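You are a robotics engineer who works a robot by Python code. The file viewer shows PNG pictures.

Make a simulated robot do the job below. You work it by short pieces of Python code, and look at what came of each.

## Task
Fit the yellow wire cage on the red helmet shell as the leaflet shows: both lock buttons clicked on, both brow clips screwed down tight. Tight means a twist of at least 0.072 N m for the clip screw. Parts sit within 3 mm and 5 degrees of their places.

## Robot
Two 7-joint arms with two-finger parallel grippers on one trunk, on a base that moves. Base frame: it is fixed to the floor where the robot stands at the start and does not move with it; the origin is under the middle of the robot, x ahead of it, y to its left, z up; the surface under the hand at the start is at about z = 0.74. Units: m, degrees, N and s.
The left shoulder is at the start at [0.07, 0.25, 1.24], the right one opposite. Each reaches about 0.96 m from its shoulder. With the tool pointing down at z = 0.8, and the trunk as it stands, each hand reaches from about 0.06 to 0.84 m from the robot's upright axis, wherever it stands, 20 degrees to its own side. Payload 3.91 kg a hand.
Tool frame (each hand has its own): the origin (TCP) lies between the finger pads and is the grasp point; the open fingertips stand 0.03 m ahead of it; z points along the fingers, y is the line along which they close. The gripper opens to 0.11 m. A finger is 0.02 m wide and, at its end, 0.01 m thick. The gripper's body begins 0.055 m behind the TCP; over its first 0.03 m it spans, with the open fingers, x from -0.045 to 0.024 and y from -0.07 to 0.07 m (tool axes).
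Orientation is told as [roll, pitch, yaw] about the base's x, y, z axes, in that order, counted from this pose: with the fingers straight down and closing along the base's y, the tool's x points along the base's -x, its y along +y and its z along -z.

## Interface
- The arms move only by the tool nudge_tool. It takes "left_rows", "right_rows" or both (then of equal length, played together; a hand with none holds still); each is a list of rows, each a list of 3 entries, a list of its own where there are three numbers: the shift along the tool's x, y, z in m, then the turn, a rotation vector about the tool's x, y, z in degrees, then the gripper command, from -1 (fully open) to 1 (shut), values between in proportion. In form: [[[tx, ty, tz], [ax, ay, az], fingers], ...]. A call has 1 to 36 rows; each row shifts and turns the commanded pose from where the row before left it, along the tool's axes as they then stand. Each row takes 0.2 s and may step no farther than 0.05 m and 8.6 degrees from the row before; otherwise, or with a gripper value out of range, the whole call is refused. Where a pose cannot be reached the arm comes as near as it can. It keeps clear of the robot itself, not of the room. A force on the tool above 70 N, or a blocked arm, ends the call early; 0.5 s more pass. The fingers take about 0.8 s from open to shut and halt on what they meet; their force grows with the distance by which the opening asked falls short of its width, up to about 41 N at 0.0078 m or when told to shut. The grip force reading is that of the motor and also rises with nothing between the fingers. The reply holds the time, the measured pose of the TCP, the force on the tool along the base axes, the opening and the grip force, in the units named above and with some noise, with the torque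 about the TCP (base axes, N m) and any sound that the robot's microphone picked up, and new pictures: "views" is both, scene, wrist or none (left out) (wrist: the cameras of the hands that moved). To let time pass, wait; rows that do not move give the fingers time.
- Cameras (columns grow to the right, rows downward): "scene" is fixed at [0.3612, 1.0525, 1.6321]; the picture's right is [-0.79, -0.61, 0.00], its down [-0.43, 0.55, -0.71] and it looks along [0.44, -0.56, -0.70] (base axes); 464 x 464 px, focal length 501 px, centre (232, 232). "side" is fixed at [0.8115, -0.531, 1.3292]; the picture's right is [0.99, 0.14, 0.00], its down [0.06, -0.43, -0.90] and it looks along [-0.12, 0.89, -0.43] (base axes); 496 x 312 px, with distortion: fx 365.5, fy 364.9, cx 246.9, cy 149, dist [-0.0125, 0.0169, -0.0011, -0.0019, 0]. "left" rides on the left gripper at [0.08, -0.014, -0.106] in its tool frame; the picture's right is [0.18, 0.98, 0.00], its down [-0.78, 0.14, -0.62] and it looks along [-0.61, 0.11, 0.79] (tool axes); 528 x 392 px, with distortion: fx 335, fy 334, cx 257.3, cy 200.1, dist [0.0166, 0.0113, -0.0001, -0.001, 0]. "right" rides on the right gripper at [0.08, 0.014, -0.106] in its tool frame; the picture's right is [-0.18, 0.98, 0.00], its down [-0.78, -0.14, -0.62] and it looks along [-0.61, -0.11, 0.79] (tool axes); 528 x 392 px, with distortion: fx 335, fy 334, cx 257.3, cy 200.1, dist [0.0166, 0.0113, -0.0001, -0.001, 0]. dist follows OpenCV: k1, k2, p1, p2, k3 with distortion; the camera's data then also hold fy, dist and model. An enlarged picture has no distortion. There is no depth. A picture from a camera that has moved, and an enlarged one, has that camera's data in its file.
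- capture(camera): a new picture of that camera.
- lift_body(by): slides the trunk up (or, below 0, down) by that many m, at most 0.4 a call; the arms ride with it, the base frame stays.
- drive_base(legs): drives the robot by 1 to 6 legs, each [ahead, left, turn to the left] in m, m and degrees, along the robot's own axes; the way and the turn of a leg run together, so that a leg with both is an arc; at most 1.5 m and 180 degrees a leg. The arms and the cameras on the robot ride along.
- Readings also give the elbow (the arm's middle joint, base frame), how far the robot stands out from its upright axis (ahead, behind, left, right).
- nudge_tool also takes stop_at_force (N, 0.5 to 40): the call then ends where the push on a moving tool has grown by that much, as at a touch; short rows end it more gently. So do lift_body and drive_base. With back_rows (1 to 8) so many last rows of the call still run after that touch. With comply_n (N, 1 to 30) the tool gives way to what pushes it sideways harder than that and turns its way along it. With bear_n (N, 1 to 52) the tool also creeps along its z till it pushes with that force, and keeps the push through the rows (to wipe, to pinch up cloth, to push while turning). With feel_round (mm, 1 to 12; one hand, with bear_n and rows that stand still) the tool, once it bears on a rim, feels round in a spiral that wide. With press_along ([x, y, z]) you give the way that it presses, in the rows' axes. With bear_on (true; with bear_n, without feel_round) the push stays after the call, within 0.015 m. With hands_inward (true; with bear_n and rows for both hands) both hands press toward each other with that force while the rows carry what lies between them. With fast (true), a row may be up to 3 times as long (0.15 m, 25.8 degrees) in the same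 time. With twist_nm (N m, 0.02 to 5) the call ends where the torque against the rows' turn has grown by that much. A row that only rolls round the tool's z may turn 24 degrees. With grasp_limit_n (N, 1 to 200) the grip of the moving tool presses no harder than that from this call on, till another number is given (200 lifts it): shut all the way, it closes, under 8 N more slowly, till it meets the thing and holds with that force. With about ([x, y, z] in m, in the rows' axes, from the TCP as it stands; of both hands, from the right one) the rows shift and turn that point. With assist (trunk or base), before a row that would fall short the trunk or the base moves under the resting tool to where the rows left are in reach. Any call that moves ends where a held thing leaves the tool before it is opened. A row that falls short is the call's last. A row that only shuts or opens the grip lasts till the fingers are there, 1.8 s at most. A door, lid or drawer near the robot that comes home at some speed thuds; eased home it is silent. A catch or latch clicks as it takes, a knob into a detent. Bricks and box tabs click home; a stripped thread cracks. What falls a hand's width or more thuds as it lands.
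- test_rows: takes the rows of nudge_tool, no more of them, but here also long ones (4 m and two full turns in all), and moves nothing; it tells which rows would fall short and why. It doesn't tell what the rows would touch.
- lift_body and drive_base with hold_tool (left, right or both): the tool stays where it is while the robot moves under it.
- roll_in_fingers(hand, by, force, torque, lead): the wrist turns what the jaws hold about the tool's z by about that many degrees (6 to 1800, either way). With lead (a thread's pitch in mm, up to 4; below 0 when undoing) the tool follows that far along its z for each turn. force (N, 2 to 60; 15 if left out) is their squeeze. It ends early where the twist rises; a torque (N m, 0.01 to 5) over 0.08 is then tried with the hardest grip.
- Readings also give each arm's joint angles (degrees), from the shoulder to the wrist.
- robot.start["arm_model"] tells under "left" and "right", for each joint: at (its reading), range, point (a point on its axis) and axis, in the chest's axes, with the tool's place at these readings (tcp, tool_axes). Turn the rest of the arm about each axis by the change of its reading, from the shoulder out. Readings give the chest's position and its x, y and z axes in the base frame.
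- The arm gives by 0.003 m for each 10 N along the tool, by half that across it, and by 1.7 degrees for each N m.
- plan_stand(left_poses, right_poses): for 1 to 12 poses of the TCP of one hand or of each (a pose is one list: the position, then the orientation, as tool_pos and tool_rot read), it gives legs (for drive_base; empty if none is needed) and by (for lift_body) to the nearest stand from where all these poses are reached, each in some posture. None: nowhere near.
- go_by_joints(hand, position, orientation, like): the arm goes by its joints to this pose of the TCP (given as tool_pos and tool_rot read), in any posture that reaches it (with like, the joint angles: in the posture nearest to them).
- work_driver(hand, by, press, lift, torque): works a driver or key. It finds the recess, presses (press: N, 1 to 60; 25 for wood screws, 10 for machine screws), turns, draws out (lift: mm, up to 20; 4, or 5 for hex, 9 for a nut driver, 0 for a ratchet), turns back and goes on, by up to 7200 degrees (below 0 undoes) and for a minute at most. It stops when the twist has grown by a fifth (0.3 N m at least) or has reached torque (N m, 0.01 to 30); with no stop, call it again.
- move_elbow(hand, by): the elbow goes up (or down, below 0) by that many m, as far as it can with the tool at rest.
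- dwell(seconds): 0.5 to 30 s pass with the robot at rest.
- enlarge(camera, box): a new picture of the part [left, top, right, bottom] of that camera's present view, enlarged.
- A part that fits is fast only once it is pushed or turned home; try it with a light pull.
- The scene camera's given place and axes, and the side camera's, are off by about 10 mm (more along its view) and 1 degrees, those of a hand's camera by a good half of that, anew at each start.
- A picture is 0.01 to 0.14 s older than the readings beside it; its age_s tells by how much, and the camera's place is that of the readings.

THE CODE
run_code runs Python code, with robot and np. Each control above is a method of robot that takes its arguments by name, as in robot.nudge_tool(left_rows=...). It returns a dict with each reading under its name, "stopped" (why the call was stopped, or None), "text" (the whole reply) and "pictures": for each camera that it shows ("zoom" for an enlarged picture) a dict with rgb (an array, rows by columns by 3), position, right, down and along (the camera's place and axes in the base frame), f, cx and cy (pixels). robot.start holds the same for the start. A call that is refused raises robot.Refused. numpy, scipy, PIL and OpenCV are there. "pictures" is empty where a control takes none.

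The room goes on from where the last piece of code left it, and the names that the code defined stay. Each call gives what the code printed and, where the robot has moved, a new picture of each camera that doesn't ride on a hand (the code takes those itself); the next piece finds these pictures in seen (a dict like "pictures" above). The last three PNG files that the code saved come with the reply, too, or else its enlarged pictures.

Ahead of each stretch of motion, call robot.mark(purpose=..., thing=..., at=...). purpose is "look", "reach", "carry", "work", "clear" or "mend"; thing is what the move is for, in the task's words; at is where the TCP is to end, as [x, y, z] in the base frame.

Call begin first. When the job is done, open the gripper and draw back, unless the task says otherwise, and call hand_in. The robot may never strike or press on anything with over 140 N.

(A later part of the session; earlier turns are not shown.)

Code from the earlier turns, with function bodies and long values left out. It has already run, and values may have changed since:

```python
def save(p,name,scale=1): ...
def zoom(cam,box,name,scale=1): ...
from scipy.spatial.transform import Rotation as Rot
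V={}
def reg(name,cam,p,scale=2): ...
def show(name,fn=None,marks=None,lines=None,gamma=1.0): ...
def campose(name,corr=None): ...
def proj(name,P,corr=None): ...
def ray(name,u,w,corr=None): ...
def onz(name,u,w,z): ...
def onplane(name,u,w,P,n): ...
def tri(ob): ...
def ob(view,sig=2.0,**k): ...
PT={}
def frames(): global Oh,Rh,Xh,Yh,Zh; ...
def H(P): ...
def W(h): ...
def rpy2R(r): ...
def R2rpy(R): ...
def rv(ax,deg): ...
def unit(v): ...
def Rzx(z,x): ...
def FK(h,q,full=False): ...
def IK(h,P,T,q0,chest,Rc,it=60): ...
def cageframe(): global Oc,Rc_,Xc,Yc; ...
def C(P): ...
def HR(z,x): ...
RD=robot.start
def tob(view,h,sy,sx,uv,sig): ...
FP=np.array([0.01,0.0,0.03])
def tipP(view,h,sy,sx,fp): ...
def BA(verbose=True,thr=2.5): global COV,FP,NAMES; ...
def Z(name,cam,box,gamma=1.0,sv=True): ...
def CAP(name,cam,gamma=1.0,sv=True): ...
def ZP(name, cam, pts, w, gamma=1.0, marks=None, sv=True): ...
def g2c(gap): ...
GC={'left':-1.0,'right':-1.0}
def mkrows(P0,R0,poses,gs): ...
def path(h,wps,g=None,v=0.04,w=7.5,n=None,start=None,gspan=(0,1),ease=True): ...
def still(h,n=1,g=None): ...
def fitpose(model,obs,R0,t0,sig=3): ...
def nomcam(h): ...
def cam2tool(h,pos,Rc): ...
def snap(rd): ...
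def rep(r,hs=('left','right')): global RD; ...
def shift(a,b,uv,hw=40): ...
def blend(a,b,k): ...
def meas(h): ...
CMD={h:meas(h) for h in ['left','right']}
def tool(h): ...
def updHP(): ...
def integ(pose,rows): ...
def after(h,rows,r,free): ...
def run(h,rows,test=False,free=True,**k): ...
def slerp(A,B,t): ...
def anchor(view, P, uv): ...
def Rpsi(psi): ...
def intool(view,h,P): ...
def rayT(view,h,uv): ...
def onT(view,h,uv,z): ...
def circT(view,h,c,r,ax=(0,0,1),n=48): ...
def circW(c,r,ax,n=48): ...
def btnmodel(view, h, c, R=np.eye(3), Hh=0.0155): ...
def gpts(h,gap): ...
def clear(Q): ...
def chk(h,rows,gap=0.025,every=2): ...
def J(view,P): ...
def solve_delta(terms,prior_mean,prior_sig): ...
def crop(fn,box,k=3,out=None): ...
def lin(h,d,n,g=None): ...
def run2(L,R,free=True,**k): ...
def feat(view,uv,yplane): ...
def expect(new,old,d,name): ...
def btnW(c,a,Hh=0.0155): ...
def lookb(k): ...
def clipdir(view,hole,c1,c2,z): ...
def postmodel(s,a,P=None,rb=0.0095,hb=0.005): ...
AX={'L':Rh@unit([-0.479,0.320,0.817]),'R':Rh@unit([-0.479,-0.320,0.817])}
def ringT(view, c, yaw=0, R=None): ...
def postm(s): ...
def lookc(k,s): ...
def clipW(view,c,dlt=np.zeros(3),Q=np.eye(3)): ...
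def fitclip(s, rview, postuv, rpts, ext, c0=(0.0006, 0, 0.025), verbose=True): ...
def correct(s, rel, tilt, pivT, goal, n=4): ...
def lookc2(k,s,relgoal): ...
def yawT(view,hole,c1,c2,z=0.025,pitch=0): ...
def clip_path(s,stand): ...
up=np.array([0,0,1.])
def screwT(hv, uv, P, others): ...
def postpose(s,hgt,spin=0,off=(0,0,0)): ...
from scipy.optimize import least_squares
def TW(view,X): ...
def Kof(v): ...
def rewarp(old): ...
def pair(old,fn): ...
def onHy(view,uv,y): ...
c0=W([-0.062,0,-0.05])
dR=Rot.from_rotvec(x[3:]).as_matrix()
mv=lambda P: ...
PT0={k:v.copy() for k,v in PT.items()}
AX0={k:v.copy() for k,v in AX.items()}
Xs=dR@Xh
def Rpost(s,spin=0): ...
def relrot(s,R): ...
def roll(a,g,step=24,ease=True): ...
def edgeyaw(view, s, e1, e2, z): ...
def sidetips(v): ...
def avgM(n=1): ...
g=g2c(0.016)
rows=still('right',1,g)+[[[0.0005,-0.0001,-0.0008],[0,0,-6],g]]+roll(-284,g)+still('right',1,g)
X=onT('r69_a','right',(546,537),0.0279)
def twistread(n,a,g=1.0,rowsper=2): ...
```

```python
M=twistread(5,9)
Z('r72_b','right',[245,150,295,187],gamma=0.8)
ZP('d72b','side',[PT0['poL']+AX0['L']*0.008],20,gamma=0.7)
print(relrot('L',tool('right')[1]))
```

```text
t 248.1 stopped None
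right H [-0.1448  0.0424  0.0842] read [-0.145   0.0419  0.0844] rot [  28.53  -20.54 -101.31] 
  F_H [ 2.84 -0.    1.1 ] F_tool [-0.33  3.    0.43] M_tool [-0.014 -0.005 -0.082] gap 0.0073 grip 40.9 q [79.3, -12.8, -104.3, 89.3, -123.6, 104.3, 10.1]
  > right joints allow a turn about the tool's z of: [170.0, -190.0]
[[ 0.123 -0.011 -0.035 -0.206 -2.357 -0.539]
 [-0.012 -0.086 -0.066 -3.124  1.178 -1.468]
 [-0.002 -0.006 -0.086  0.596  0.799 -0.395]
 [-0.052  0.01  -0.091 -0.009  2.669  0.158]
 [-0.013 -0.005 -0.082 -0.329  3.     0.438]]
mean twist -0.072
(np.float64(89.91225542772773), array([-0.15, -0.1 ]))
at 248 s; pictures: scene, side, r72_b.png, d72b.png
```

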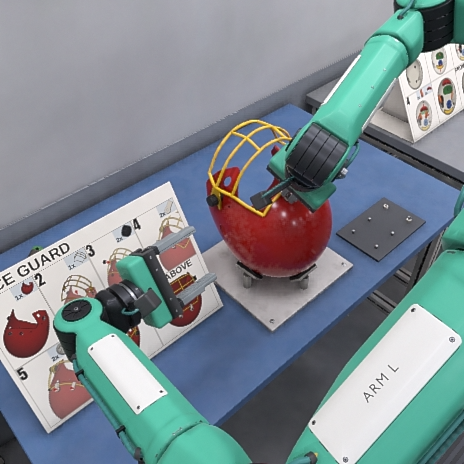

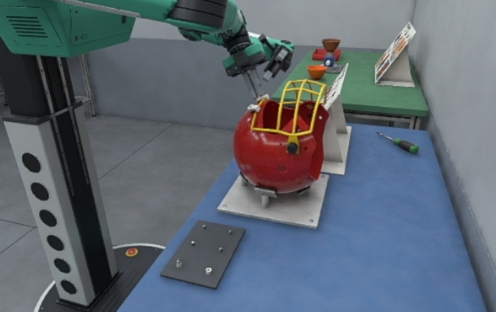

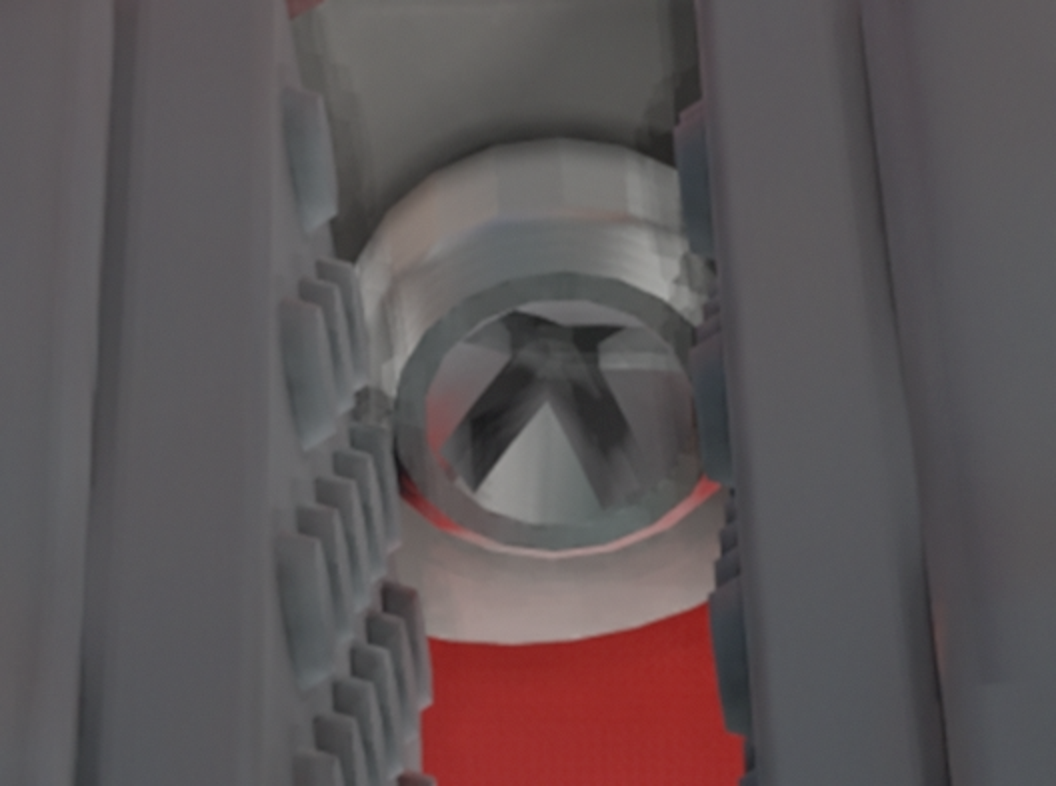

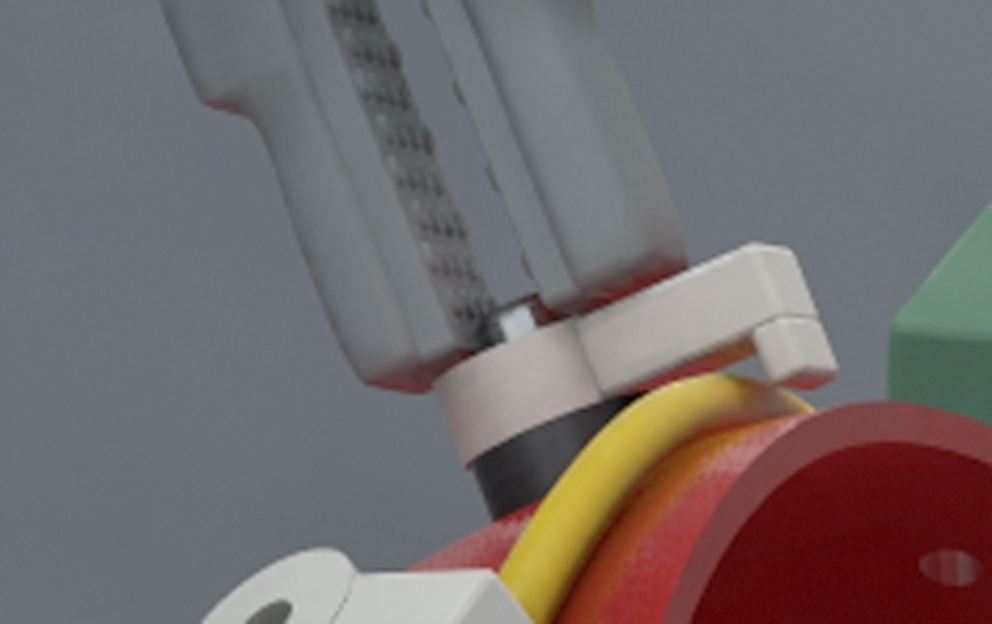

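```python
def stillread(n):
    M=[]
    for i in range(n):
        q=robot.nudge_tool(right_rows=still('right',1))
        Rt=rpy2R(q['right_tool_rot']);M.append(np.r_[Rt.T@np.array(q['right_ft_torque']),Rt.T@np.array(q['right_force']),q['clock']])
    M=np.array(M);print(M.round(3));print('mean twist',M[:,2].mean().round(3));rep(q,('right',));return M
M2=stillread(6)
```

```text
[[ -0.053   0.09   -0.05   -1.027   3.412   1.323 248.3  ]
 [ -0.067   0.027  -0.005  -0.299   3.85    1.748 248.6  ]
 [ -0.04    0.027  -0.017   0.187   2.906   1.634 248.9  ]
 [ -0.058   0.005  -0.034  -1.076   4.17    0.185 249.2  ]
 [ -0.054   0.001  -0.025  -0.717   2.915   1.049 249.5  ]
 [ -0.056   0.014  -0.029  -0.325   2.195   1.218 249.8  ]]
mean twist -0.027
t 249.8 stopped None
right H [-0.145   0.0423  0.0842] read [-0.1451  0.0419  0.0844] rot [  28.7   -20.58 -101.42] 
  F_H [ 2.5  -0.37  0.1 ] F_tool [-0.32  2.2   1.22] M_tool [-0.056  0.014 -0.029] gap 0.0073 grip 40.9 q [79.3, -12.9, -104.3, 89.3, -123.7, 104.3, 10.2]
  > left_mean force: [-0.47, 0.18, 0.53]
  > right_mean force: [3.17, -0.14, 0.44]
  > right joints allow a turn about the tool's z of: [170.0, -190.0]
at 250 s; pictures: scene, side
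```

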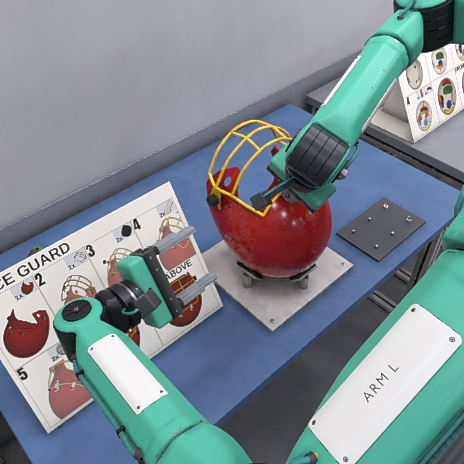

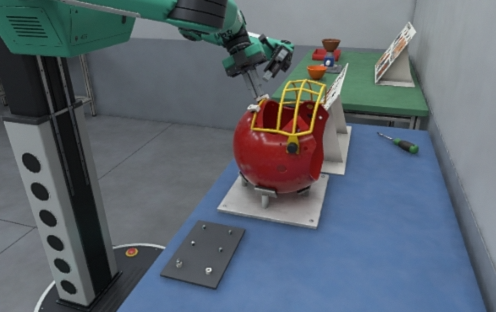

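```python
CMD['right']=meas('right')
rows=[[[0,0.0005,0.0003],[0,0,3],1.0]]+[[[0,0,0],[0,0,6],1.0]]*7
r=run('right',rows,twist_nm=0.08,free=False)
print(relrot('L',tool('right')[1]))
Z('r73_b','right',[245,150,295,187],gamma=0.8)
ZP('d73b','side',[PT0['poL']+AX0['L']*0.008],20,gamma=0.7)
```

```text
t 250.7 stopped stopped in row 3 (right hand): the torque grew by the amount asked; the commanded pose is now the measured one
right H [-0.1445  0.0423  0.0839] read [-0.1448  0.0421  0.0845] rot [  29.11  -18.99 -103.91] 
  F_H [ 0.21  0.54 -0.7 ] F_tool [ 0.75 -0.08  0.5 ] M_tool [-0.033 -0.015  0.077] gap 0.0073 grip 41.8 q [79.0, -12.7, -103.9, 89.2, -123.8, 104.4, 12.5]
  > right joints allow a turn about the tool's z of: [170.0, -190.0]
  > stopped in row 3 (right hand): the torque grew by the amount asked; the commanded pose is now the measured one
  now right [-0.1447  0.0422  0.0842]
(np.float64(92.77048943671939), array([0.23, 0.02]))
at 251 s; pictures: scene, side, r73_b.png, d73b.png
```

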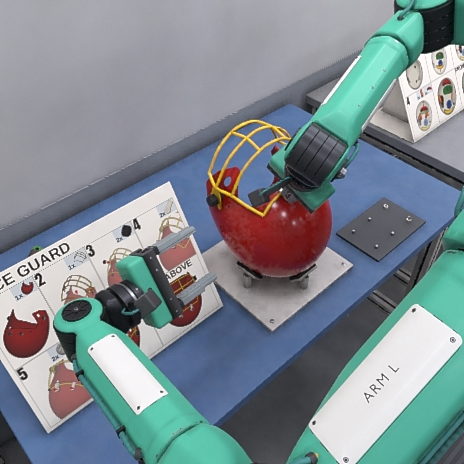

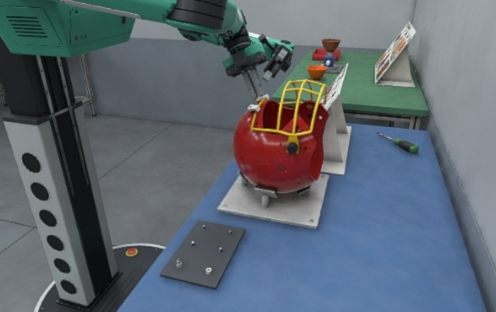

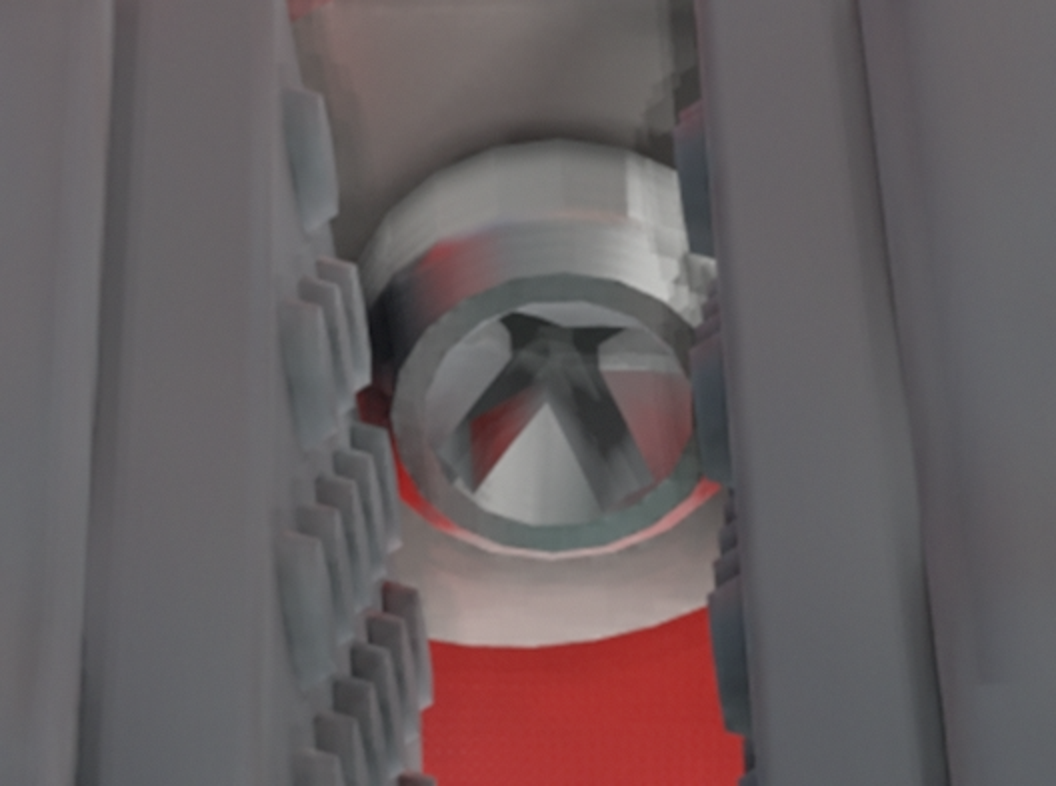

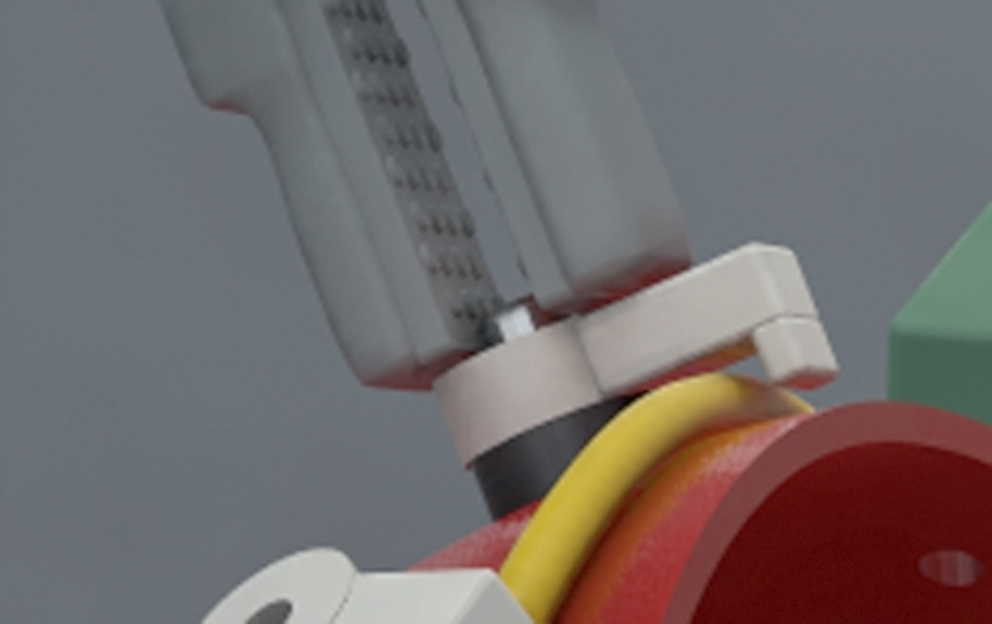

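```python
r=run('right',[[[0,0,0],[0,0,5],1.0]]*3,free=False)
Z('r74_b','right',[245,150,295,187],gamma=0.8)
ZP('d74c','side',[PT['poL'],PT['poR']],50,gamma=0.8)
q=np.array(RD['right_joint angles']);ch=np.array(RD['chest position'])
q=np.array([92,10,-115,110,-105,85,-80.])
for sp_ in(0,-30,-60,-90,0,60,120,180,240):
    P_,R_=postpose('R',0.005,sp_);q,e,ea,el=IK('right',P_,R_,q,ch,Rh,it=40);print(sp_,q.round(0),round(float(np.linalg.norm(e)),4))
```

```text
t 251.7 stopped None
right H [-0.145   0.043   0.0852] read [-0.146   0.0442  0.0832] rot [  32.58  -11.61 -117.14] 
  F_H [-0.05 -0.31  0.2 ] F_tool [-0.35  0.11 -0.09] M_tool [ 0.095  0.01  -0.126] gap 0.0075 grip 40.7 q [79.1, -13.0, -104.2, 88.7, -123.4, 104.2, 27.2]
  > right joints allow a turn about the tool's z of: [150.0, -200.0]
  now right [-0.1455  0.0436  0.0842]
0 [  77.   18. -105.  119. -146.   70.  -59.] 0.0
-30 [  78.   18. -106.  119. -146.   70.  -89.] 0.0
-60 [  78.   18. -106.  119. -146.   70. -119.] 0.0
-90 [  78.   18. -106.  119. -146.   70. -149.] 0.0
0 [  71.   20.  -99.  119. -147.   74.  -65.] 0.0
60 [  71.   19. -100.  119. -147.   73.   -4.] 0.0
120 [  72.   19. -100.  119. -147.   73.   56.] 0.0
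180 [  72.   19. -100.  119. -147.   73.  116.] 0.0
240 [  72.   19. -100.  119. -147.   73.  176.] 0.0
at 252 s; pictures: scene, side, r74_b.png, d74c.png
```

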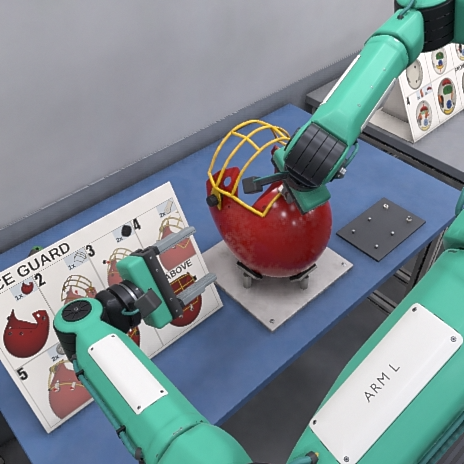

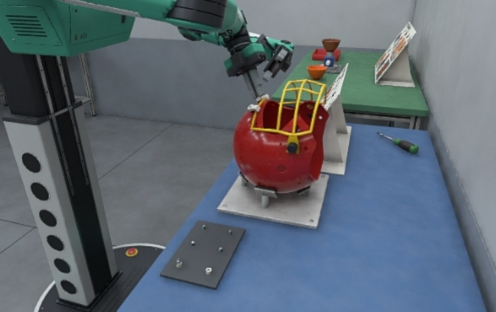

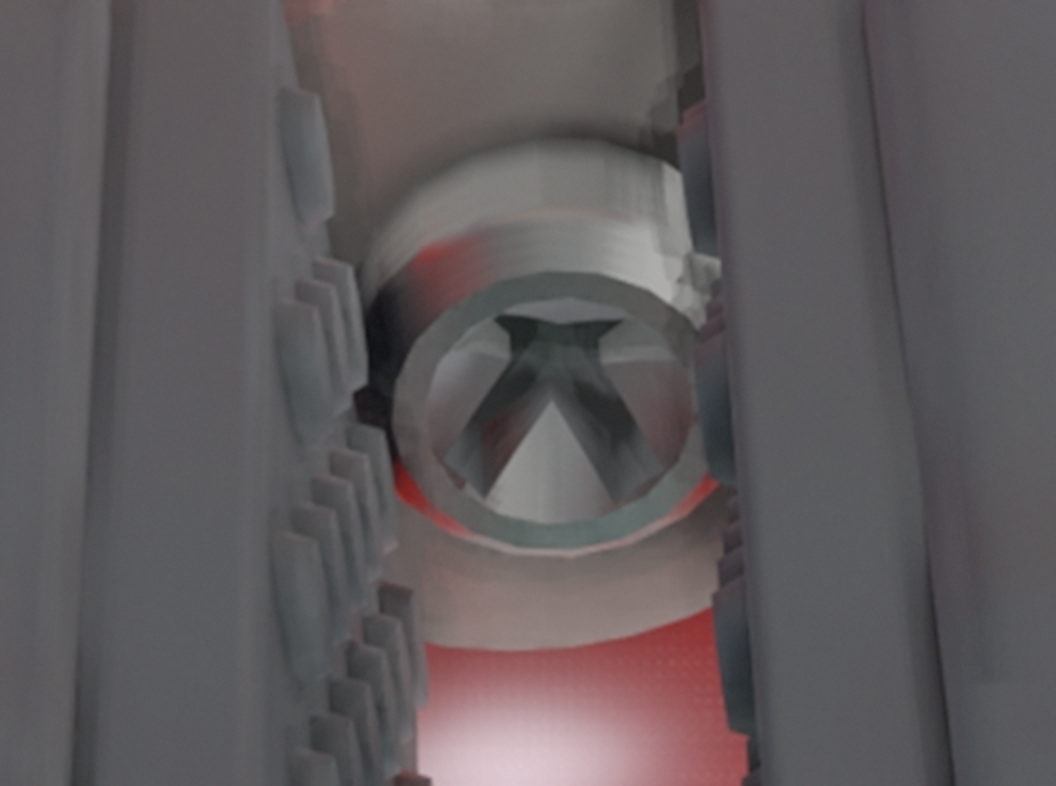

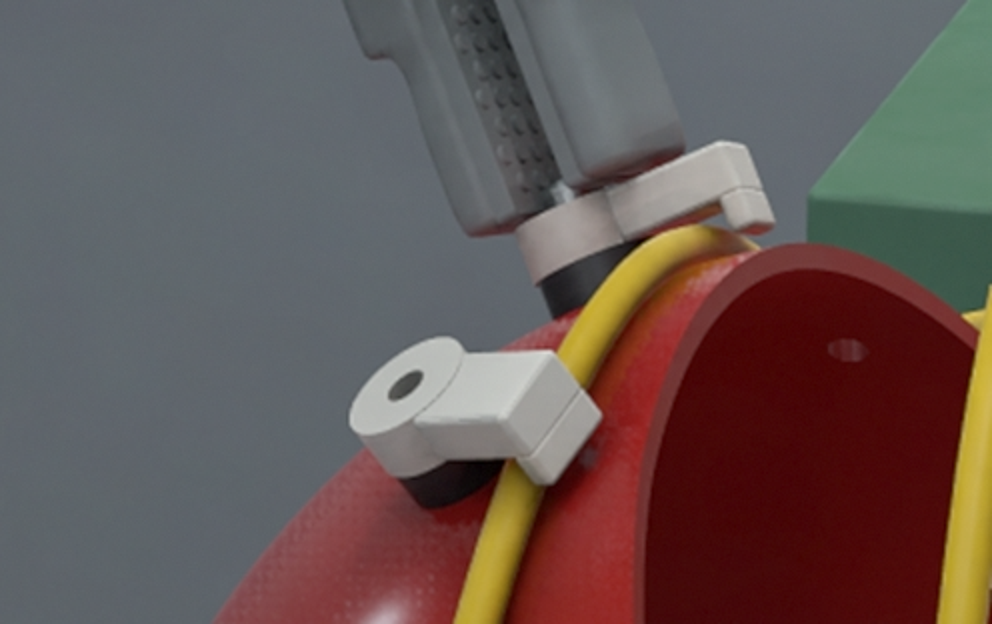

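```python
g=g2c(0.018)
robot.mark(purpose='clear',thing='clip screw of the left brow clip',at=[float(x) for x in postpose('L',0.03)[0]])
p,R=tool('right');GC['right']=g
wps=[(p+AX['L']*0.014,R),(p+AX['L']*0.034,R@rv([0,0,1],-7)),(W([-0.195,-0.11,0.12]),slerp(R,Rpsi(0),0.45)),(W([-0.2,-0.26,0.0]),slerp(R,Rpsi(0),0.85)),(PT['scrA']+up*0.085,Rpsi(0)),(PT['scrA']+up*0.039,Rpsi(0))]
rows=path('right',wps,w=8.2)+still('right',2,g)
chk('right',rows,0.018);t=run('right',rows,test=True)
```

```text
0 [-0.152  0.048  0.095] hand: shell,cage,leaf,table [0.027 0.058 0.218 0.273] forearm [0.194 0.191 0.329 0.416] q [  85.  -15. -108.   89. -116.  100.   30.]
2 [-0.169  0.046  0.115] hand: shell,cage,leaf,table [0.051 0.08  0.237 0.292] forearm [0.221 0.218 0.356 0.439] q [  92.  -16. -111.   94. -109.   94.   22.]
4 [-0.184 -0.014  0.119] hand: shell,cage,leaf,table [0.052 0.102 0.28  0.296] forearm [0.222 0.23  0.39  0.451] q [  96.   -6. -113.  108. -110.   87.   12.]
6 [-0.193 -0.092  0.12 ] hand: shell,cage,leaf,table [0.079 0.09  0.337 0.298] forearm [0.237 0.237 0.433 0.46 ] q [  98.    8. -115.  121. -113.   80.   -2.]
8 [-0.198 -0.151  0.106] hand: shell,cage,leaf,table [0.109 0.101 0.374 0.286] forearm [0.25  0.243 0.461 0.452] q [  96.   20. -116.  127. -116.   75.  -22.]
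10 [-0.199 -0.206  0.057] hand: shell,cage,leaf,table [0.137 0.128 0.399 0.238] forearm [0.244 0.231 0.473 0.408] q [  88.   31. -117.  127. -121.   71.  -46.]
12 [-0.2   -0.259  0.001] hand: shell,cage,leaf,table [0.15  0.132 0.42  0.183] forearm [0.242 0.216 0.486 0.354] q [  79.   40. -115.  124. -123.   68.  -72.]
14 [-0.201 -0.322 -0.053] hand: shell,cage,leaf,table [0.193 0.183 0.461 0.13 ] forearm [0.267 0.233 0.518 0.301] q [  69.   49. -111.  119. -125.   65.  -93.]
16 [-0.201 -0.356 -0.116] hand: shell,cage,leaf,table [0.222 0.212 0.478 0.068] forearm [0.273 0.241 0.527 0.238] q [  59.   51. -106.  110. -126.   62. -108.]
18 [-0.201 -0.356 -0.157] hand: shell,cage,leaf,table [0.222 0.218 0.471 0.027] forearm [0.263 0.236 0.519 0.197] q [  52.   49. -101.  105. -129.   61. -111.]
20 [-0.201 -0.356 -0.157] hand: shell,cage,leaf,table [0.222 0.218 0.471 0.027] forearm [0.263 0.236 0.519 0.197] q [  49.   49.  -98.  105. -130.   62. -112.]
21 rows; test: every row is in reach
at 252 s; pictures: scene, side
```

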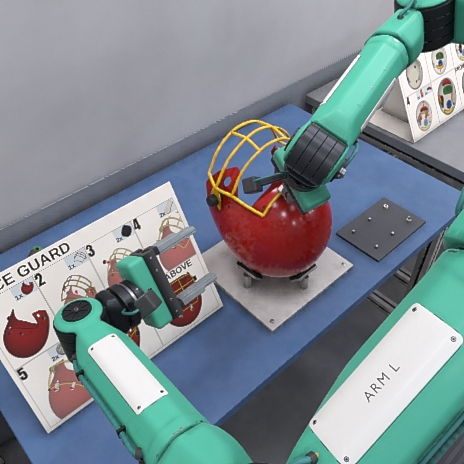

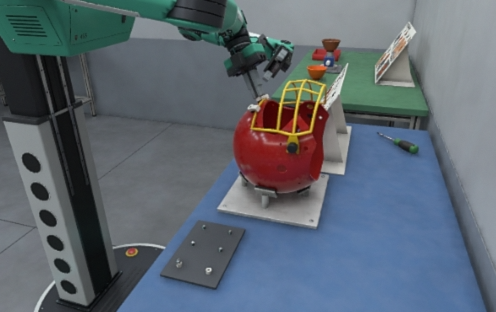

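```python
ZP('s74a','scene',[PT['scrA']-up*0.008],20,sv=True)
r=run('right',still('right',1,g),free=False)
robot.mark(purpose='reach',thing='clip screw',at=[float(x) for x in PT['scrA']+up*0.0255])
p,R=tool('right')
wps=[(p+AX['L']*0.014,R),(p+AX['L']*0.034,R@rv([0,0,1],-7)),(W([-0.195,-0.11,0.12]),slerp(R,Rpsi(0),0.45)),(W([-0.2,-0.26,0.0]),slerp(R,Rpsi(0),0.85)),(PT['scrA']+up*0.085,Rpsi(0)),(PT['scrA']+up*0.039,Rpsi(0))]
r=run('right',path('right',wps,w=8.2)+still('right',2,g),grasp_limit_n=6)
Z('r75_a','right',[190,110,350,229],sv=False)
ZP('d75','side',[PT['scrA']+up*0.005],45,sv=False)
ZP('s75b','scene',[PT['scrA']+up*0.005],30,sv=False)
for v in ['d75','s75b','r75_a']:
    mk={f'{sy}{sx}':tipP(v,'right',sy,sx,FP) for sy in(-1,1) for sx in(-1,1)};mk['A']=PT['scrA']
    show(v,marks=mk,gamma=0.7)
    print(v,{k:np.round(proj(v,P),0) for k,P in mk.items()})
print(proj('d50a',PT['scrA']),proj('s74a',PT['scrA']),proj('s50',PT['scrA']))
```

```text
t 252.2 stopped None
right H [-0.1445  0.0445  0.0851] read [-0.1462  0.0436  0.0832] rot [  32.75  -11.26 -117.11] 
  F_H [ 0.13  0.43 -0.1 ] F_tool [ 0.46 -0.01  0.01] M_tool [-0.008  0.021 -0.033] gap 0.0183 grip 0.1 q [79.1, -12.8, -104.2, 89.1, -123.8, 104.2, 27.6]
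  > left_mean force: [0.15, -0.3, 0.42]
  > right_mean force: [-0.49, -0.02, -0.24]
  > right joints allow a turn about the tool's z of: [150.0, -200.0]
  now right [-0.1454  0.0441  0.0842]
t 257.1 stopped None
right H [-0.2006 -0.3571 -0.1585] read [-0.2014 -0.3568 -0.1575] rot [  0.08   0.03 -10.17] 
  F_H [-0.1  -0.02  0.3 ] F_tool [ 0.1  -0.02 -0.3 ] M_tool [ 0.012  0.008 -0.03 ] gap 0.0183 grip 0.0 q [69.6, 43.4, -125.7, 105.3, -125.4, 49.5, -99.6]
  > left_mean force: [-0.2, 0.0, -0.04]
  > right_mean force: [-0.09, 0.02, -0.27]
  > right joints allow a turn about the tool's z of: [330.0, -80.0]
  meas-cmd mm (H) [ 0.31 -1.43 -1.32] deg [ 0.09  0.02 -0.09]
  now right [-0.2012 -0.356  -0.1571]
d75 {'-1-1': array([534., 401.]), '-11': array([355., 359.]), '1-1': array([627., 263.]), '11': array([451., 223.]), 'A': array([500., 355.])}
s75b {'-1-1': array([450., 302.]), '-11': array([654., 420.]), '1-1': array([308., 414.]), '11': array([512., 534.]), 'A': array([457., 495.])}
r75_a {'-1-1': array([418., 490.]), '-11': array([367., 260.]), '1-1': array([690., 453.]), '11': array([660., 216.]), 'A': array([550., 296.])}
[485.6723 219.8167] [488.7061 399.8251] [620.1629 556.6693]
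at 257 s; pictures: scene, side, d75.png, s75b.png, r75_a.png
```

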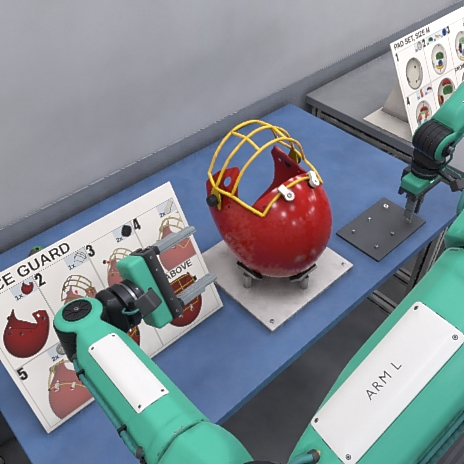

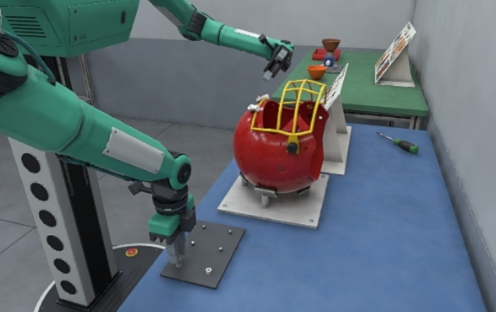

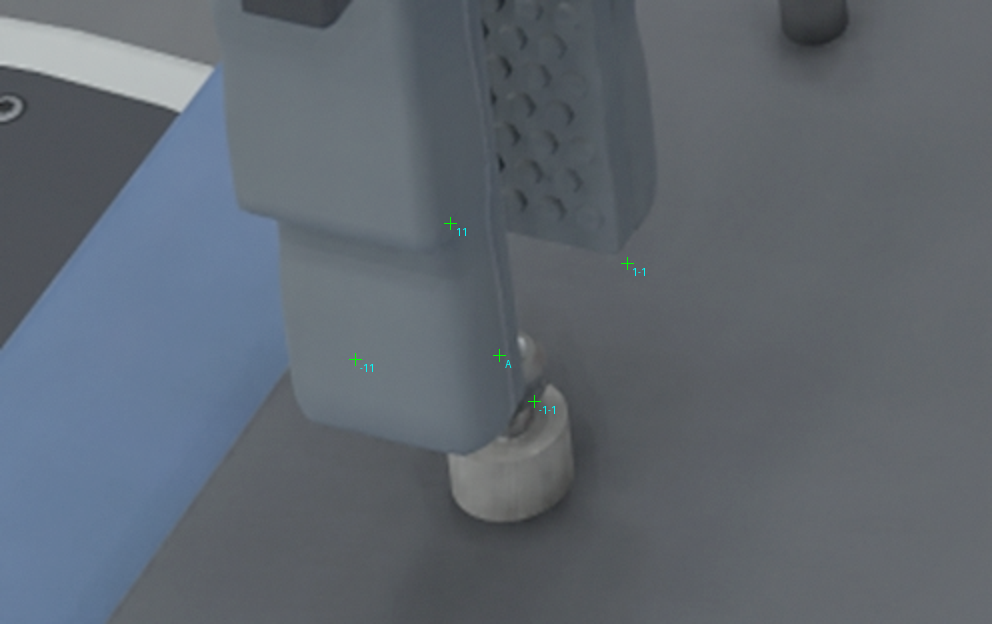

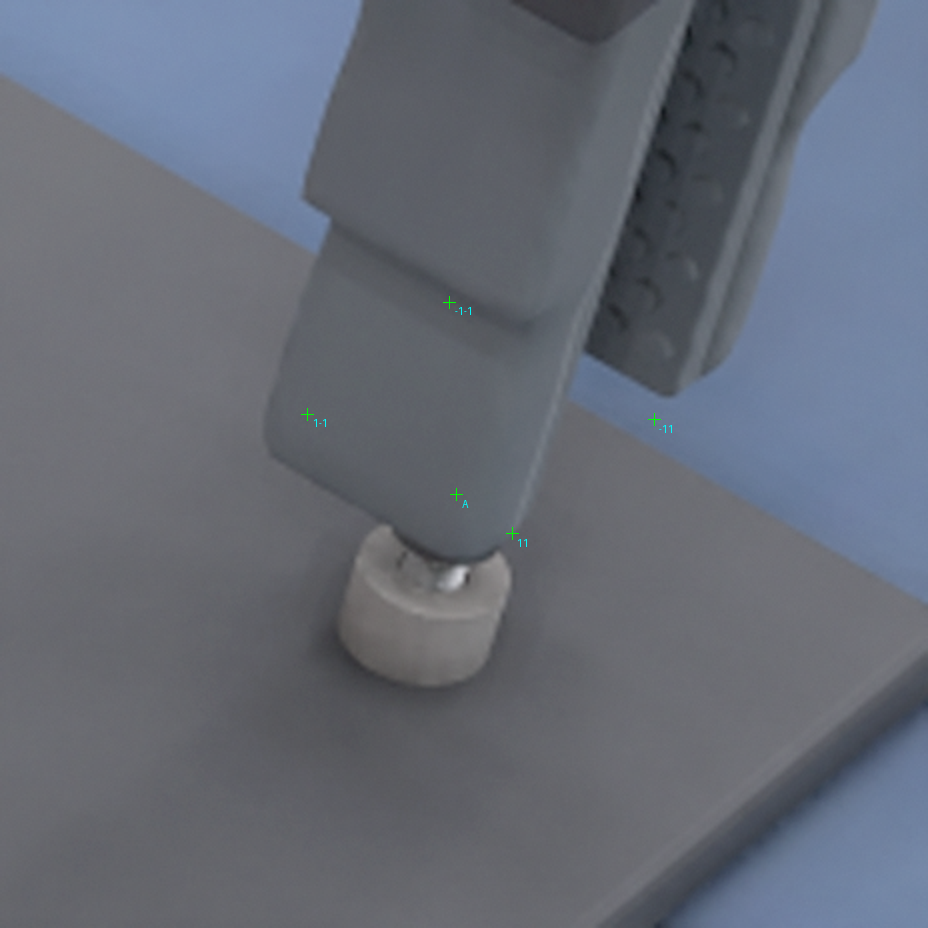

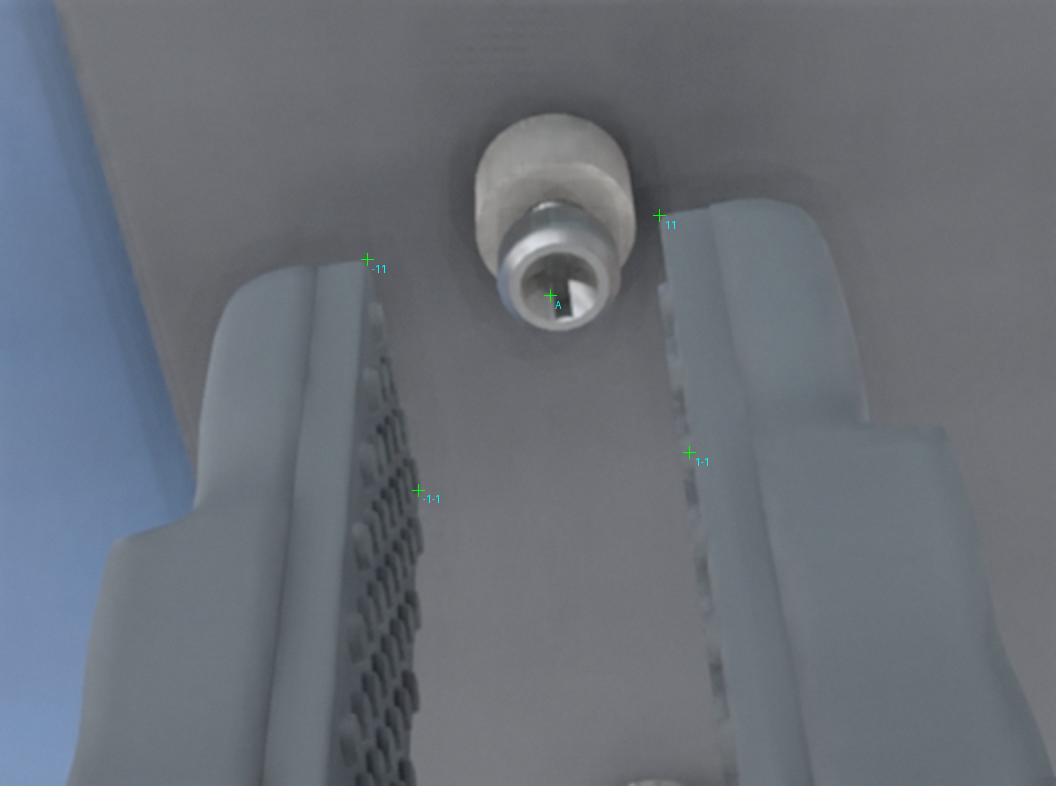

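```python
XA=screwT('r75_a',(559,288),PT['scrA'],[('d75',1,-1,(619,253),'d50a',(487,218)),('s75b',-1,1,(673,399),'s50',(620.5,556.5))])
ZP('s75','scene',[PT0['poL'],PT0['poR']],80)
ZP('d75c','side',[PT0['poL'],PT0['poR']],50,gamma=0.8)
ZP('l75_c','left',[PT['poL'],PT['poR']],110,gamma=0.8)
```

```text
sd [0.15 0.13 0.21]
  res [ 1.1 -0.5]
  res [-0.7 -2. ]
  res [-1.9  2.7]
hand off mm [-0.53 -0.71  1.86] screw in tool mm [ 0.17  2.21 39.01]
at 257 s; pictures: s75.png, d75c.png, l75_c.png
```

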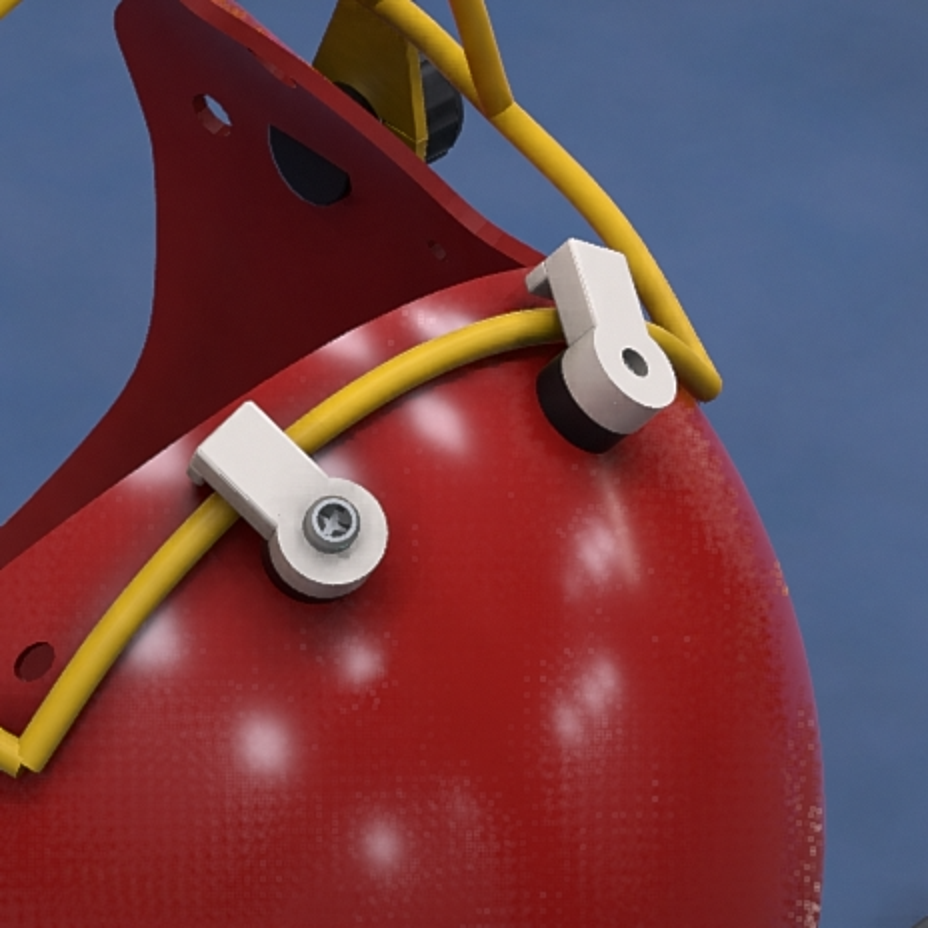

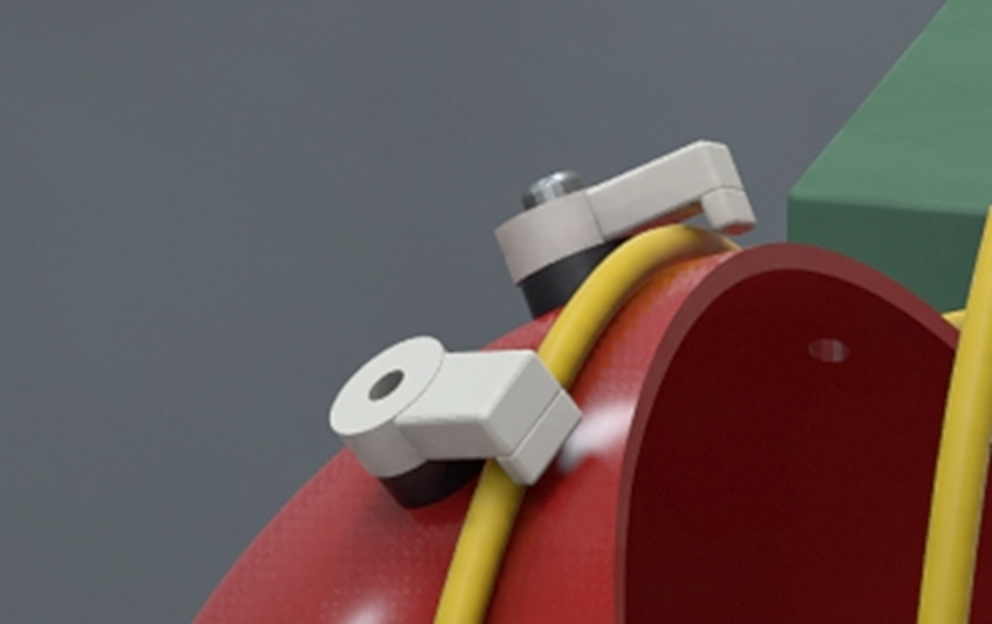

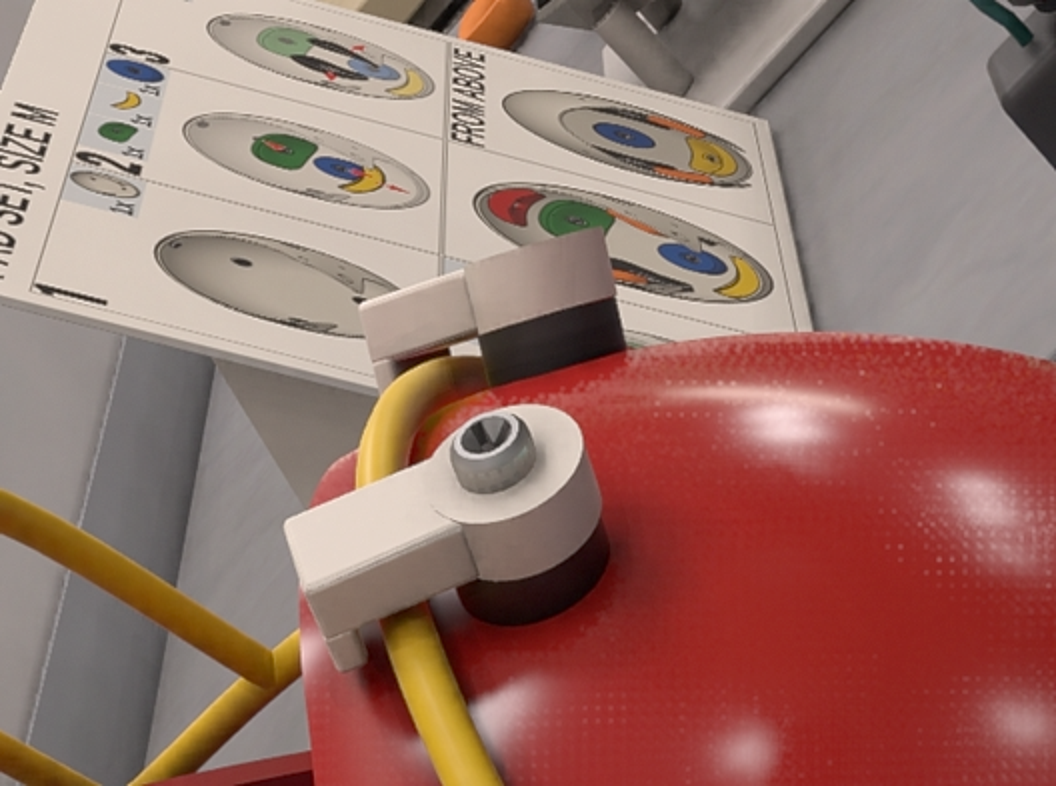

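```python
FE=[('s51',(172,101),(212,113),-0.095),('s51',(406,234),(436,249),-0.10),('s51',(462,95),(498,113),-0.115),('s51',(36,695),(34,661),0.071),('s51',(30,804),(22,772),0.085),('s51',(685,383),(706,398),-0.085)]
FE=[(v,onHy(v,np.array(a),y),np.array(b,float)-a) for v,a,b,y in FE]
FE+=[('s51',PT0['poL'],np.array([3,-24.])),('s51',PT0['poR'],np.array([13,-4.])),('d58b',PT0['hL'],np.array([33,-14.])),('d58b',PT0['poL'],np.array([16,-5.])),('d58b',PT0['poR'],np.array([-10,17.]))]
def fitshell(FE):
    def res(x):
        Rr=Rot.from_rotvec(x[3:]).as_matrix();return np.concatenate([proj(v,c0+x[:3]+Rr@(P-c0))-proj(v,P)-du for v,P,du in FE])
    s=least_squares(res,np.zeros(6),x_scale=[.001]*3+[.01]*3);x=s.x
    print('res',s.fun.round(1));print('t mm',(Rh.T@x[:3]*1000).round(2),'rot deg H',np.degrees(Rh.T@x[3:]).round(2),'sd',np.degrees(np.sqrt(np.diag(np.linalg.inv(s.jac.T@s.jac)))[3:]*1.5).round(2));return x
x=fitshell(FE)
def setshell(x):
    global dR,Xs,mv
    dR=Rot.from_rotvec(x[3:]).as_matrix();xx=x.copy();mv=lambda P:c0+xx[:3]+dR@(P-c0)
    for k_ in('poL','poR','boL','boR','hL','hR','stL','stR','eL','eR'): PT[k_]=mv(PT0[k_])
    for s in 'LR': AX[s]=dR@AX0[s]
    Xs=dR@Xh
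    for s in 'LR': print(s,H(PT['po'+s]),(Rh.T@(PT['po'+s]-PT0['po'+s])*1000).round(2),'axis change',np.degrees(np.arccos(AX[s]@AX0[s])).round(2))
setshell(x)
def clipmodel(s,yaw,off=(0,0)):
    Rp=Rpost(s,yaw);c=PT['po'+s]+AX[s]*0.0032+Rpost(s)@np.r_[off,0];T=lambda a:c+Rp@np.array(a)
    return [circW(c,0.009,AX[s]),[T(a) for a in[[-0.0065,-0.0064,0],[-0.0255,-0.0064,0],[-0.0255,0.0064,0],[-0.0065,0.0064,0]]]]
def planeyaw(view,s,c,c1,c2,anch=True):
    P=PT['po'+s]+AX[s]*0.0032;n=AX[s]
    def hit(u):
        o,d=ray(view,*u);return Rpost(s).T@(o+d*((P-o)@n)/(d@n)-P)
    h,a,b=hit(c),hit(c1),hit(c2);m=(a+b)/2-h;e=b-a
    print(view,s,'centre',(h*1000).round(2),'len',round(np.linalg.norm(m)*1000,1),'yaw',round(np.degrees(np.arctan2(-m[1],-m[0])),2),'by end edge',round((np.degrees(np.arctan2(e[1],e[0]))+360)%180-90,2))
Z('s75L','scene',[272,183,300,211],sv=False)
ZP('s75L','scene',[PT['poL']-Rpost('L')[:,0]*0.008],26,sv=False);show('s75L',lines=clipmodel('L',0))
show('s75',lines=clipmodel('L',0)+clipmodel('R',25))
show('d75c',lines=clipmodel('L',0)+clipmodel('R',25),gamma=0.8)
```

```text
res [-1.1  0.2  0.8  0.7 -0.7 -0.5  0.3  1.6  0.8 -3.2 -2.  -1.3 -1.3  0.3 -0.6  0.5 -0.9  1.2  2.4 -0.9 -3.4  0.3]
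t mm [-0.07 -2.2  -0.23] rot deg H [ 1.99  0.67 -2.42] sd [0.06 0.1  0.05]
L [-0.1285  0.0308  0.0554] [ 2.56 -2.96  1.72] axis change 1.7
R [-0.1318 -0.0373  0.0534] [-0.33 -2.85 -0.62] axis change 0.6
at 257 s; pictures: s75L.png, s75.png, d75c.png
```

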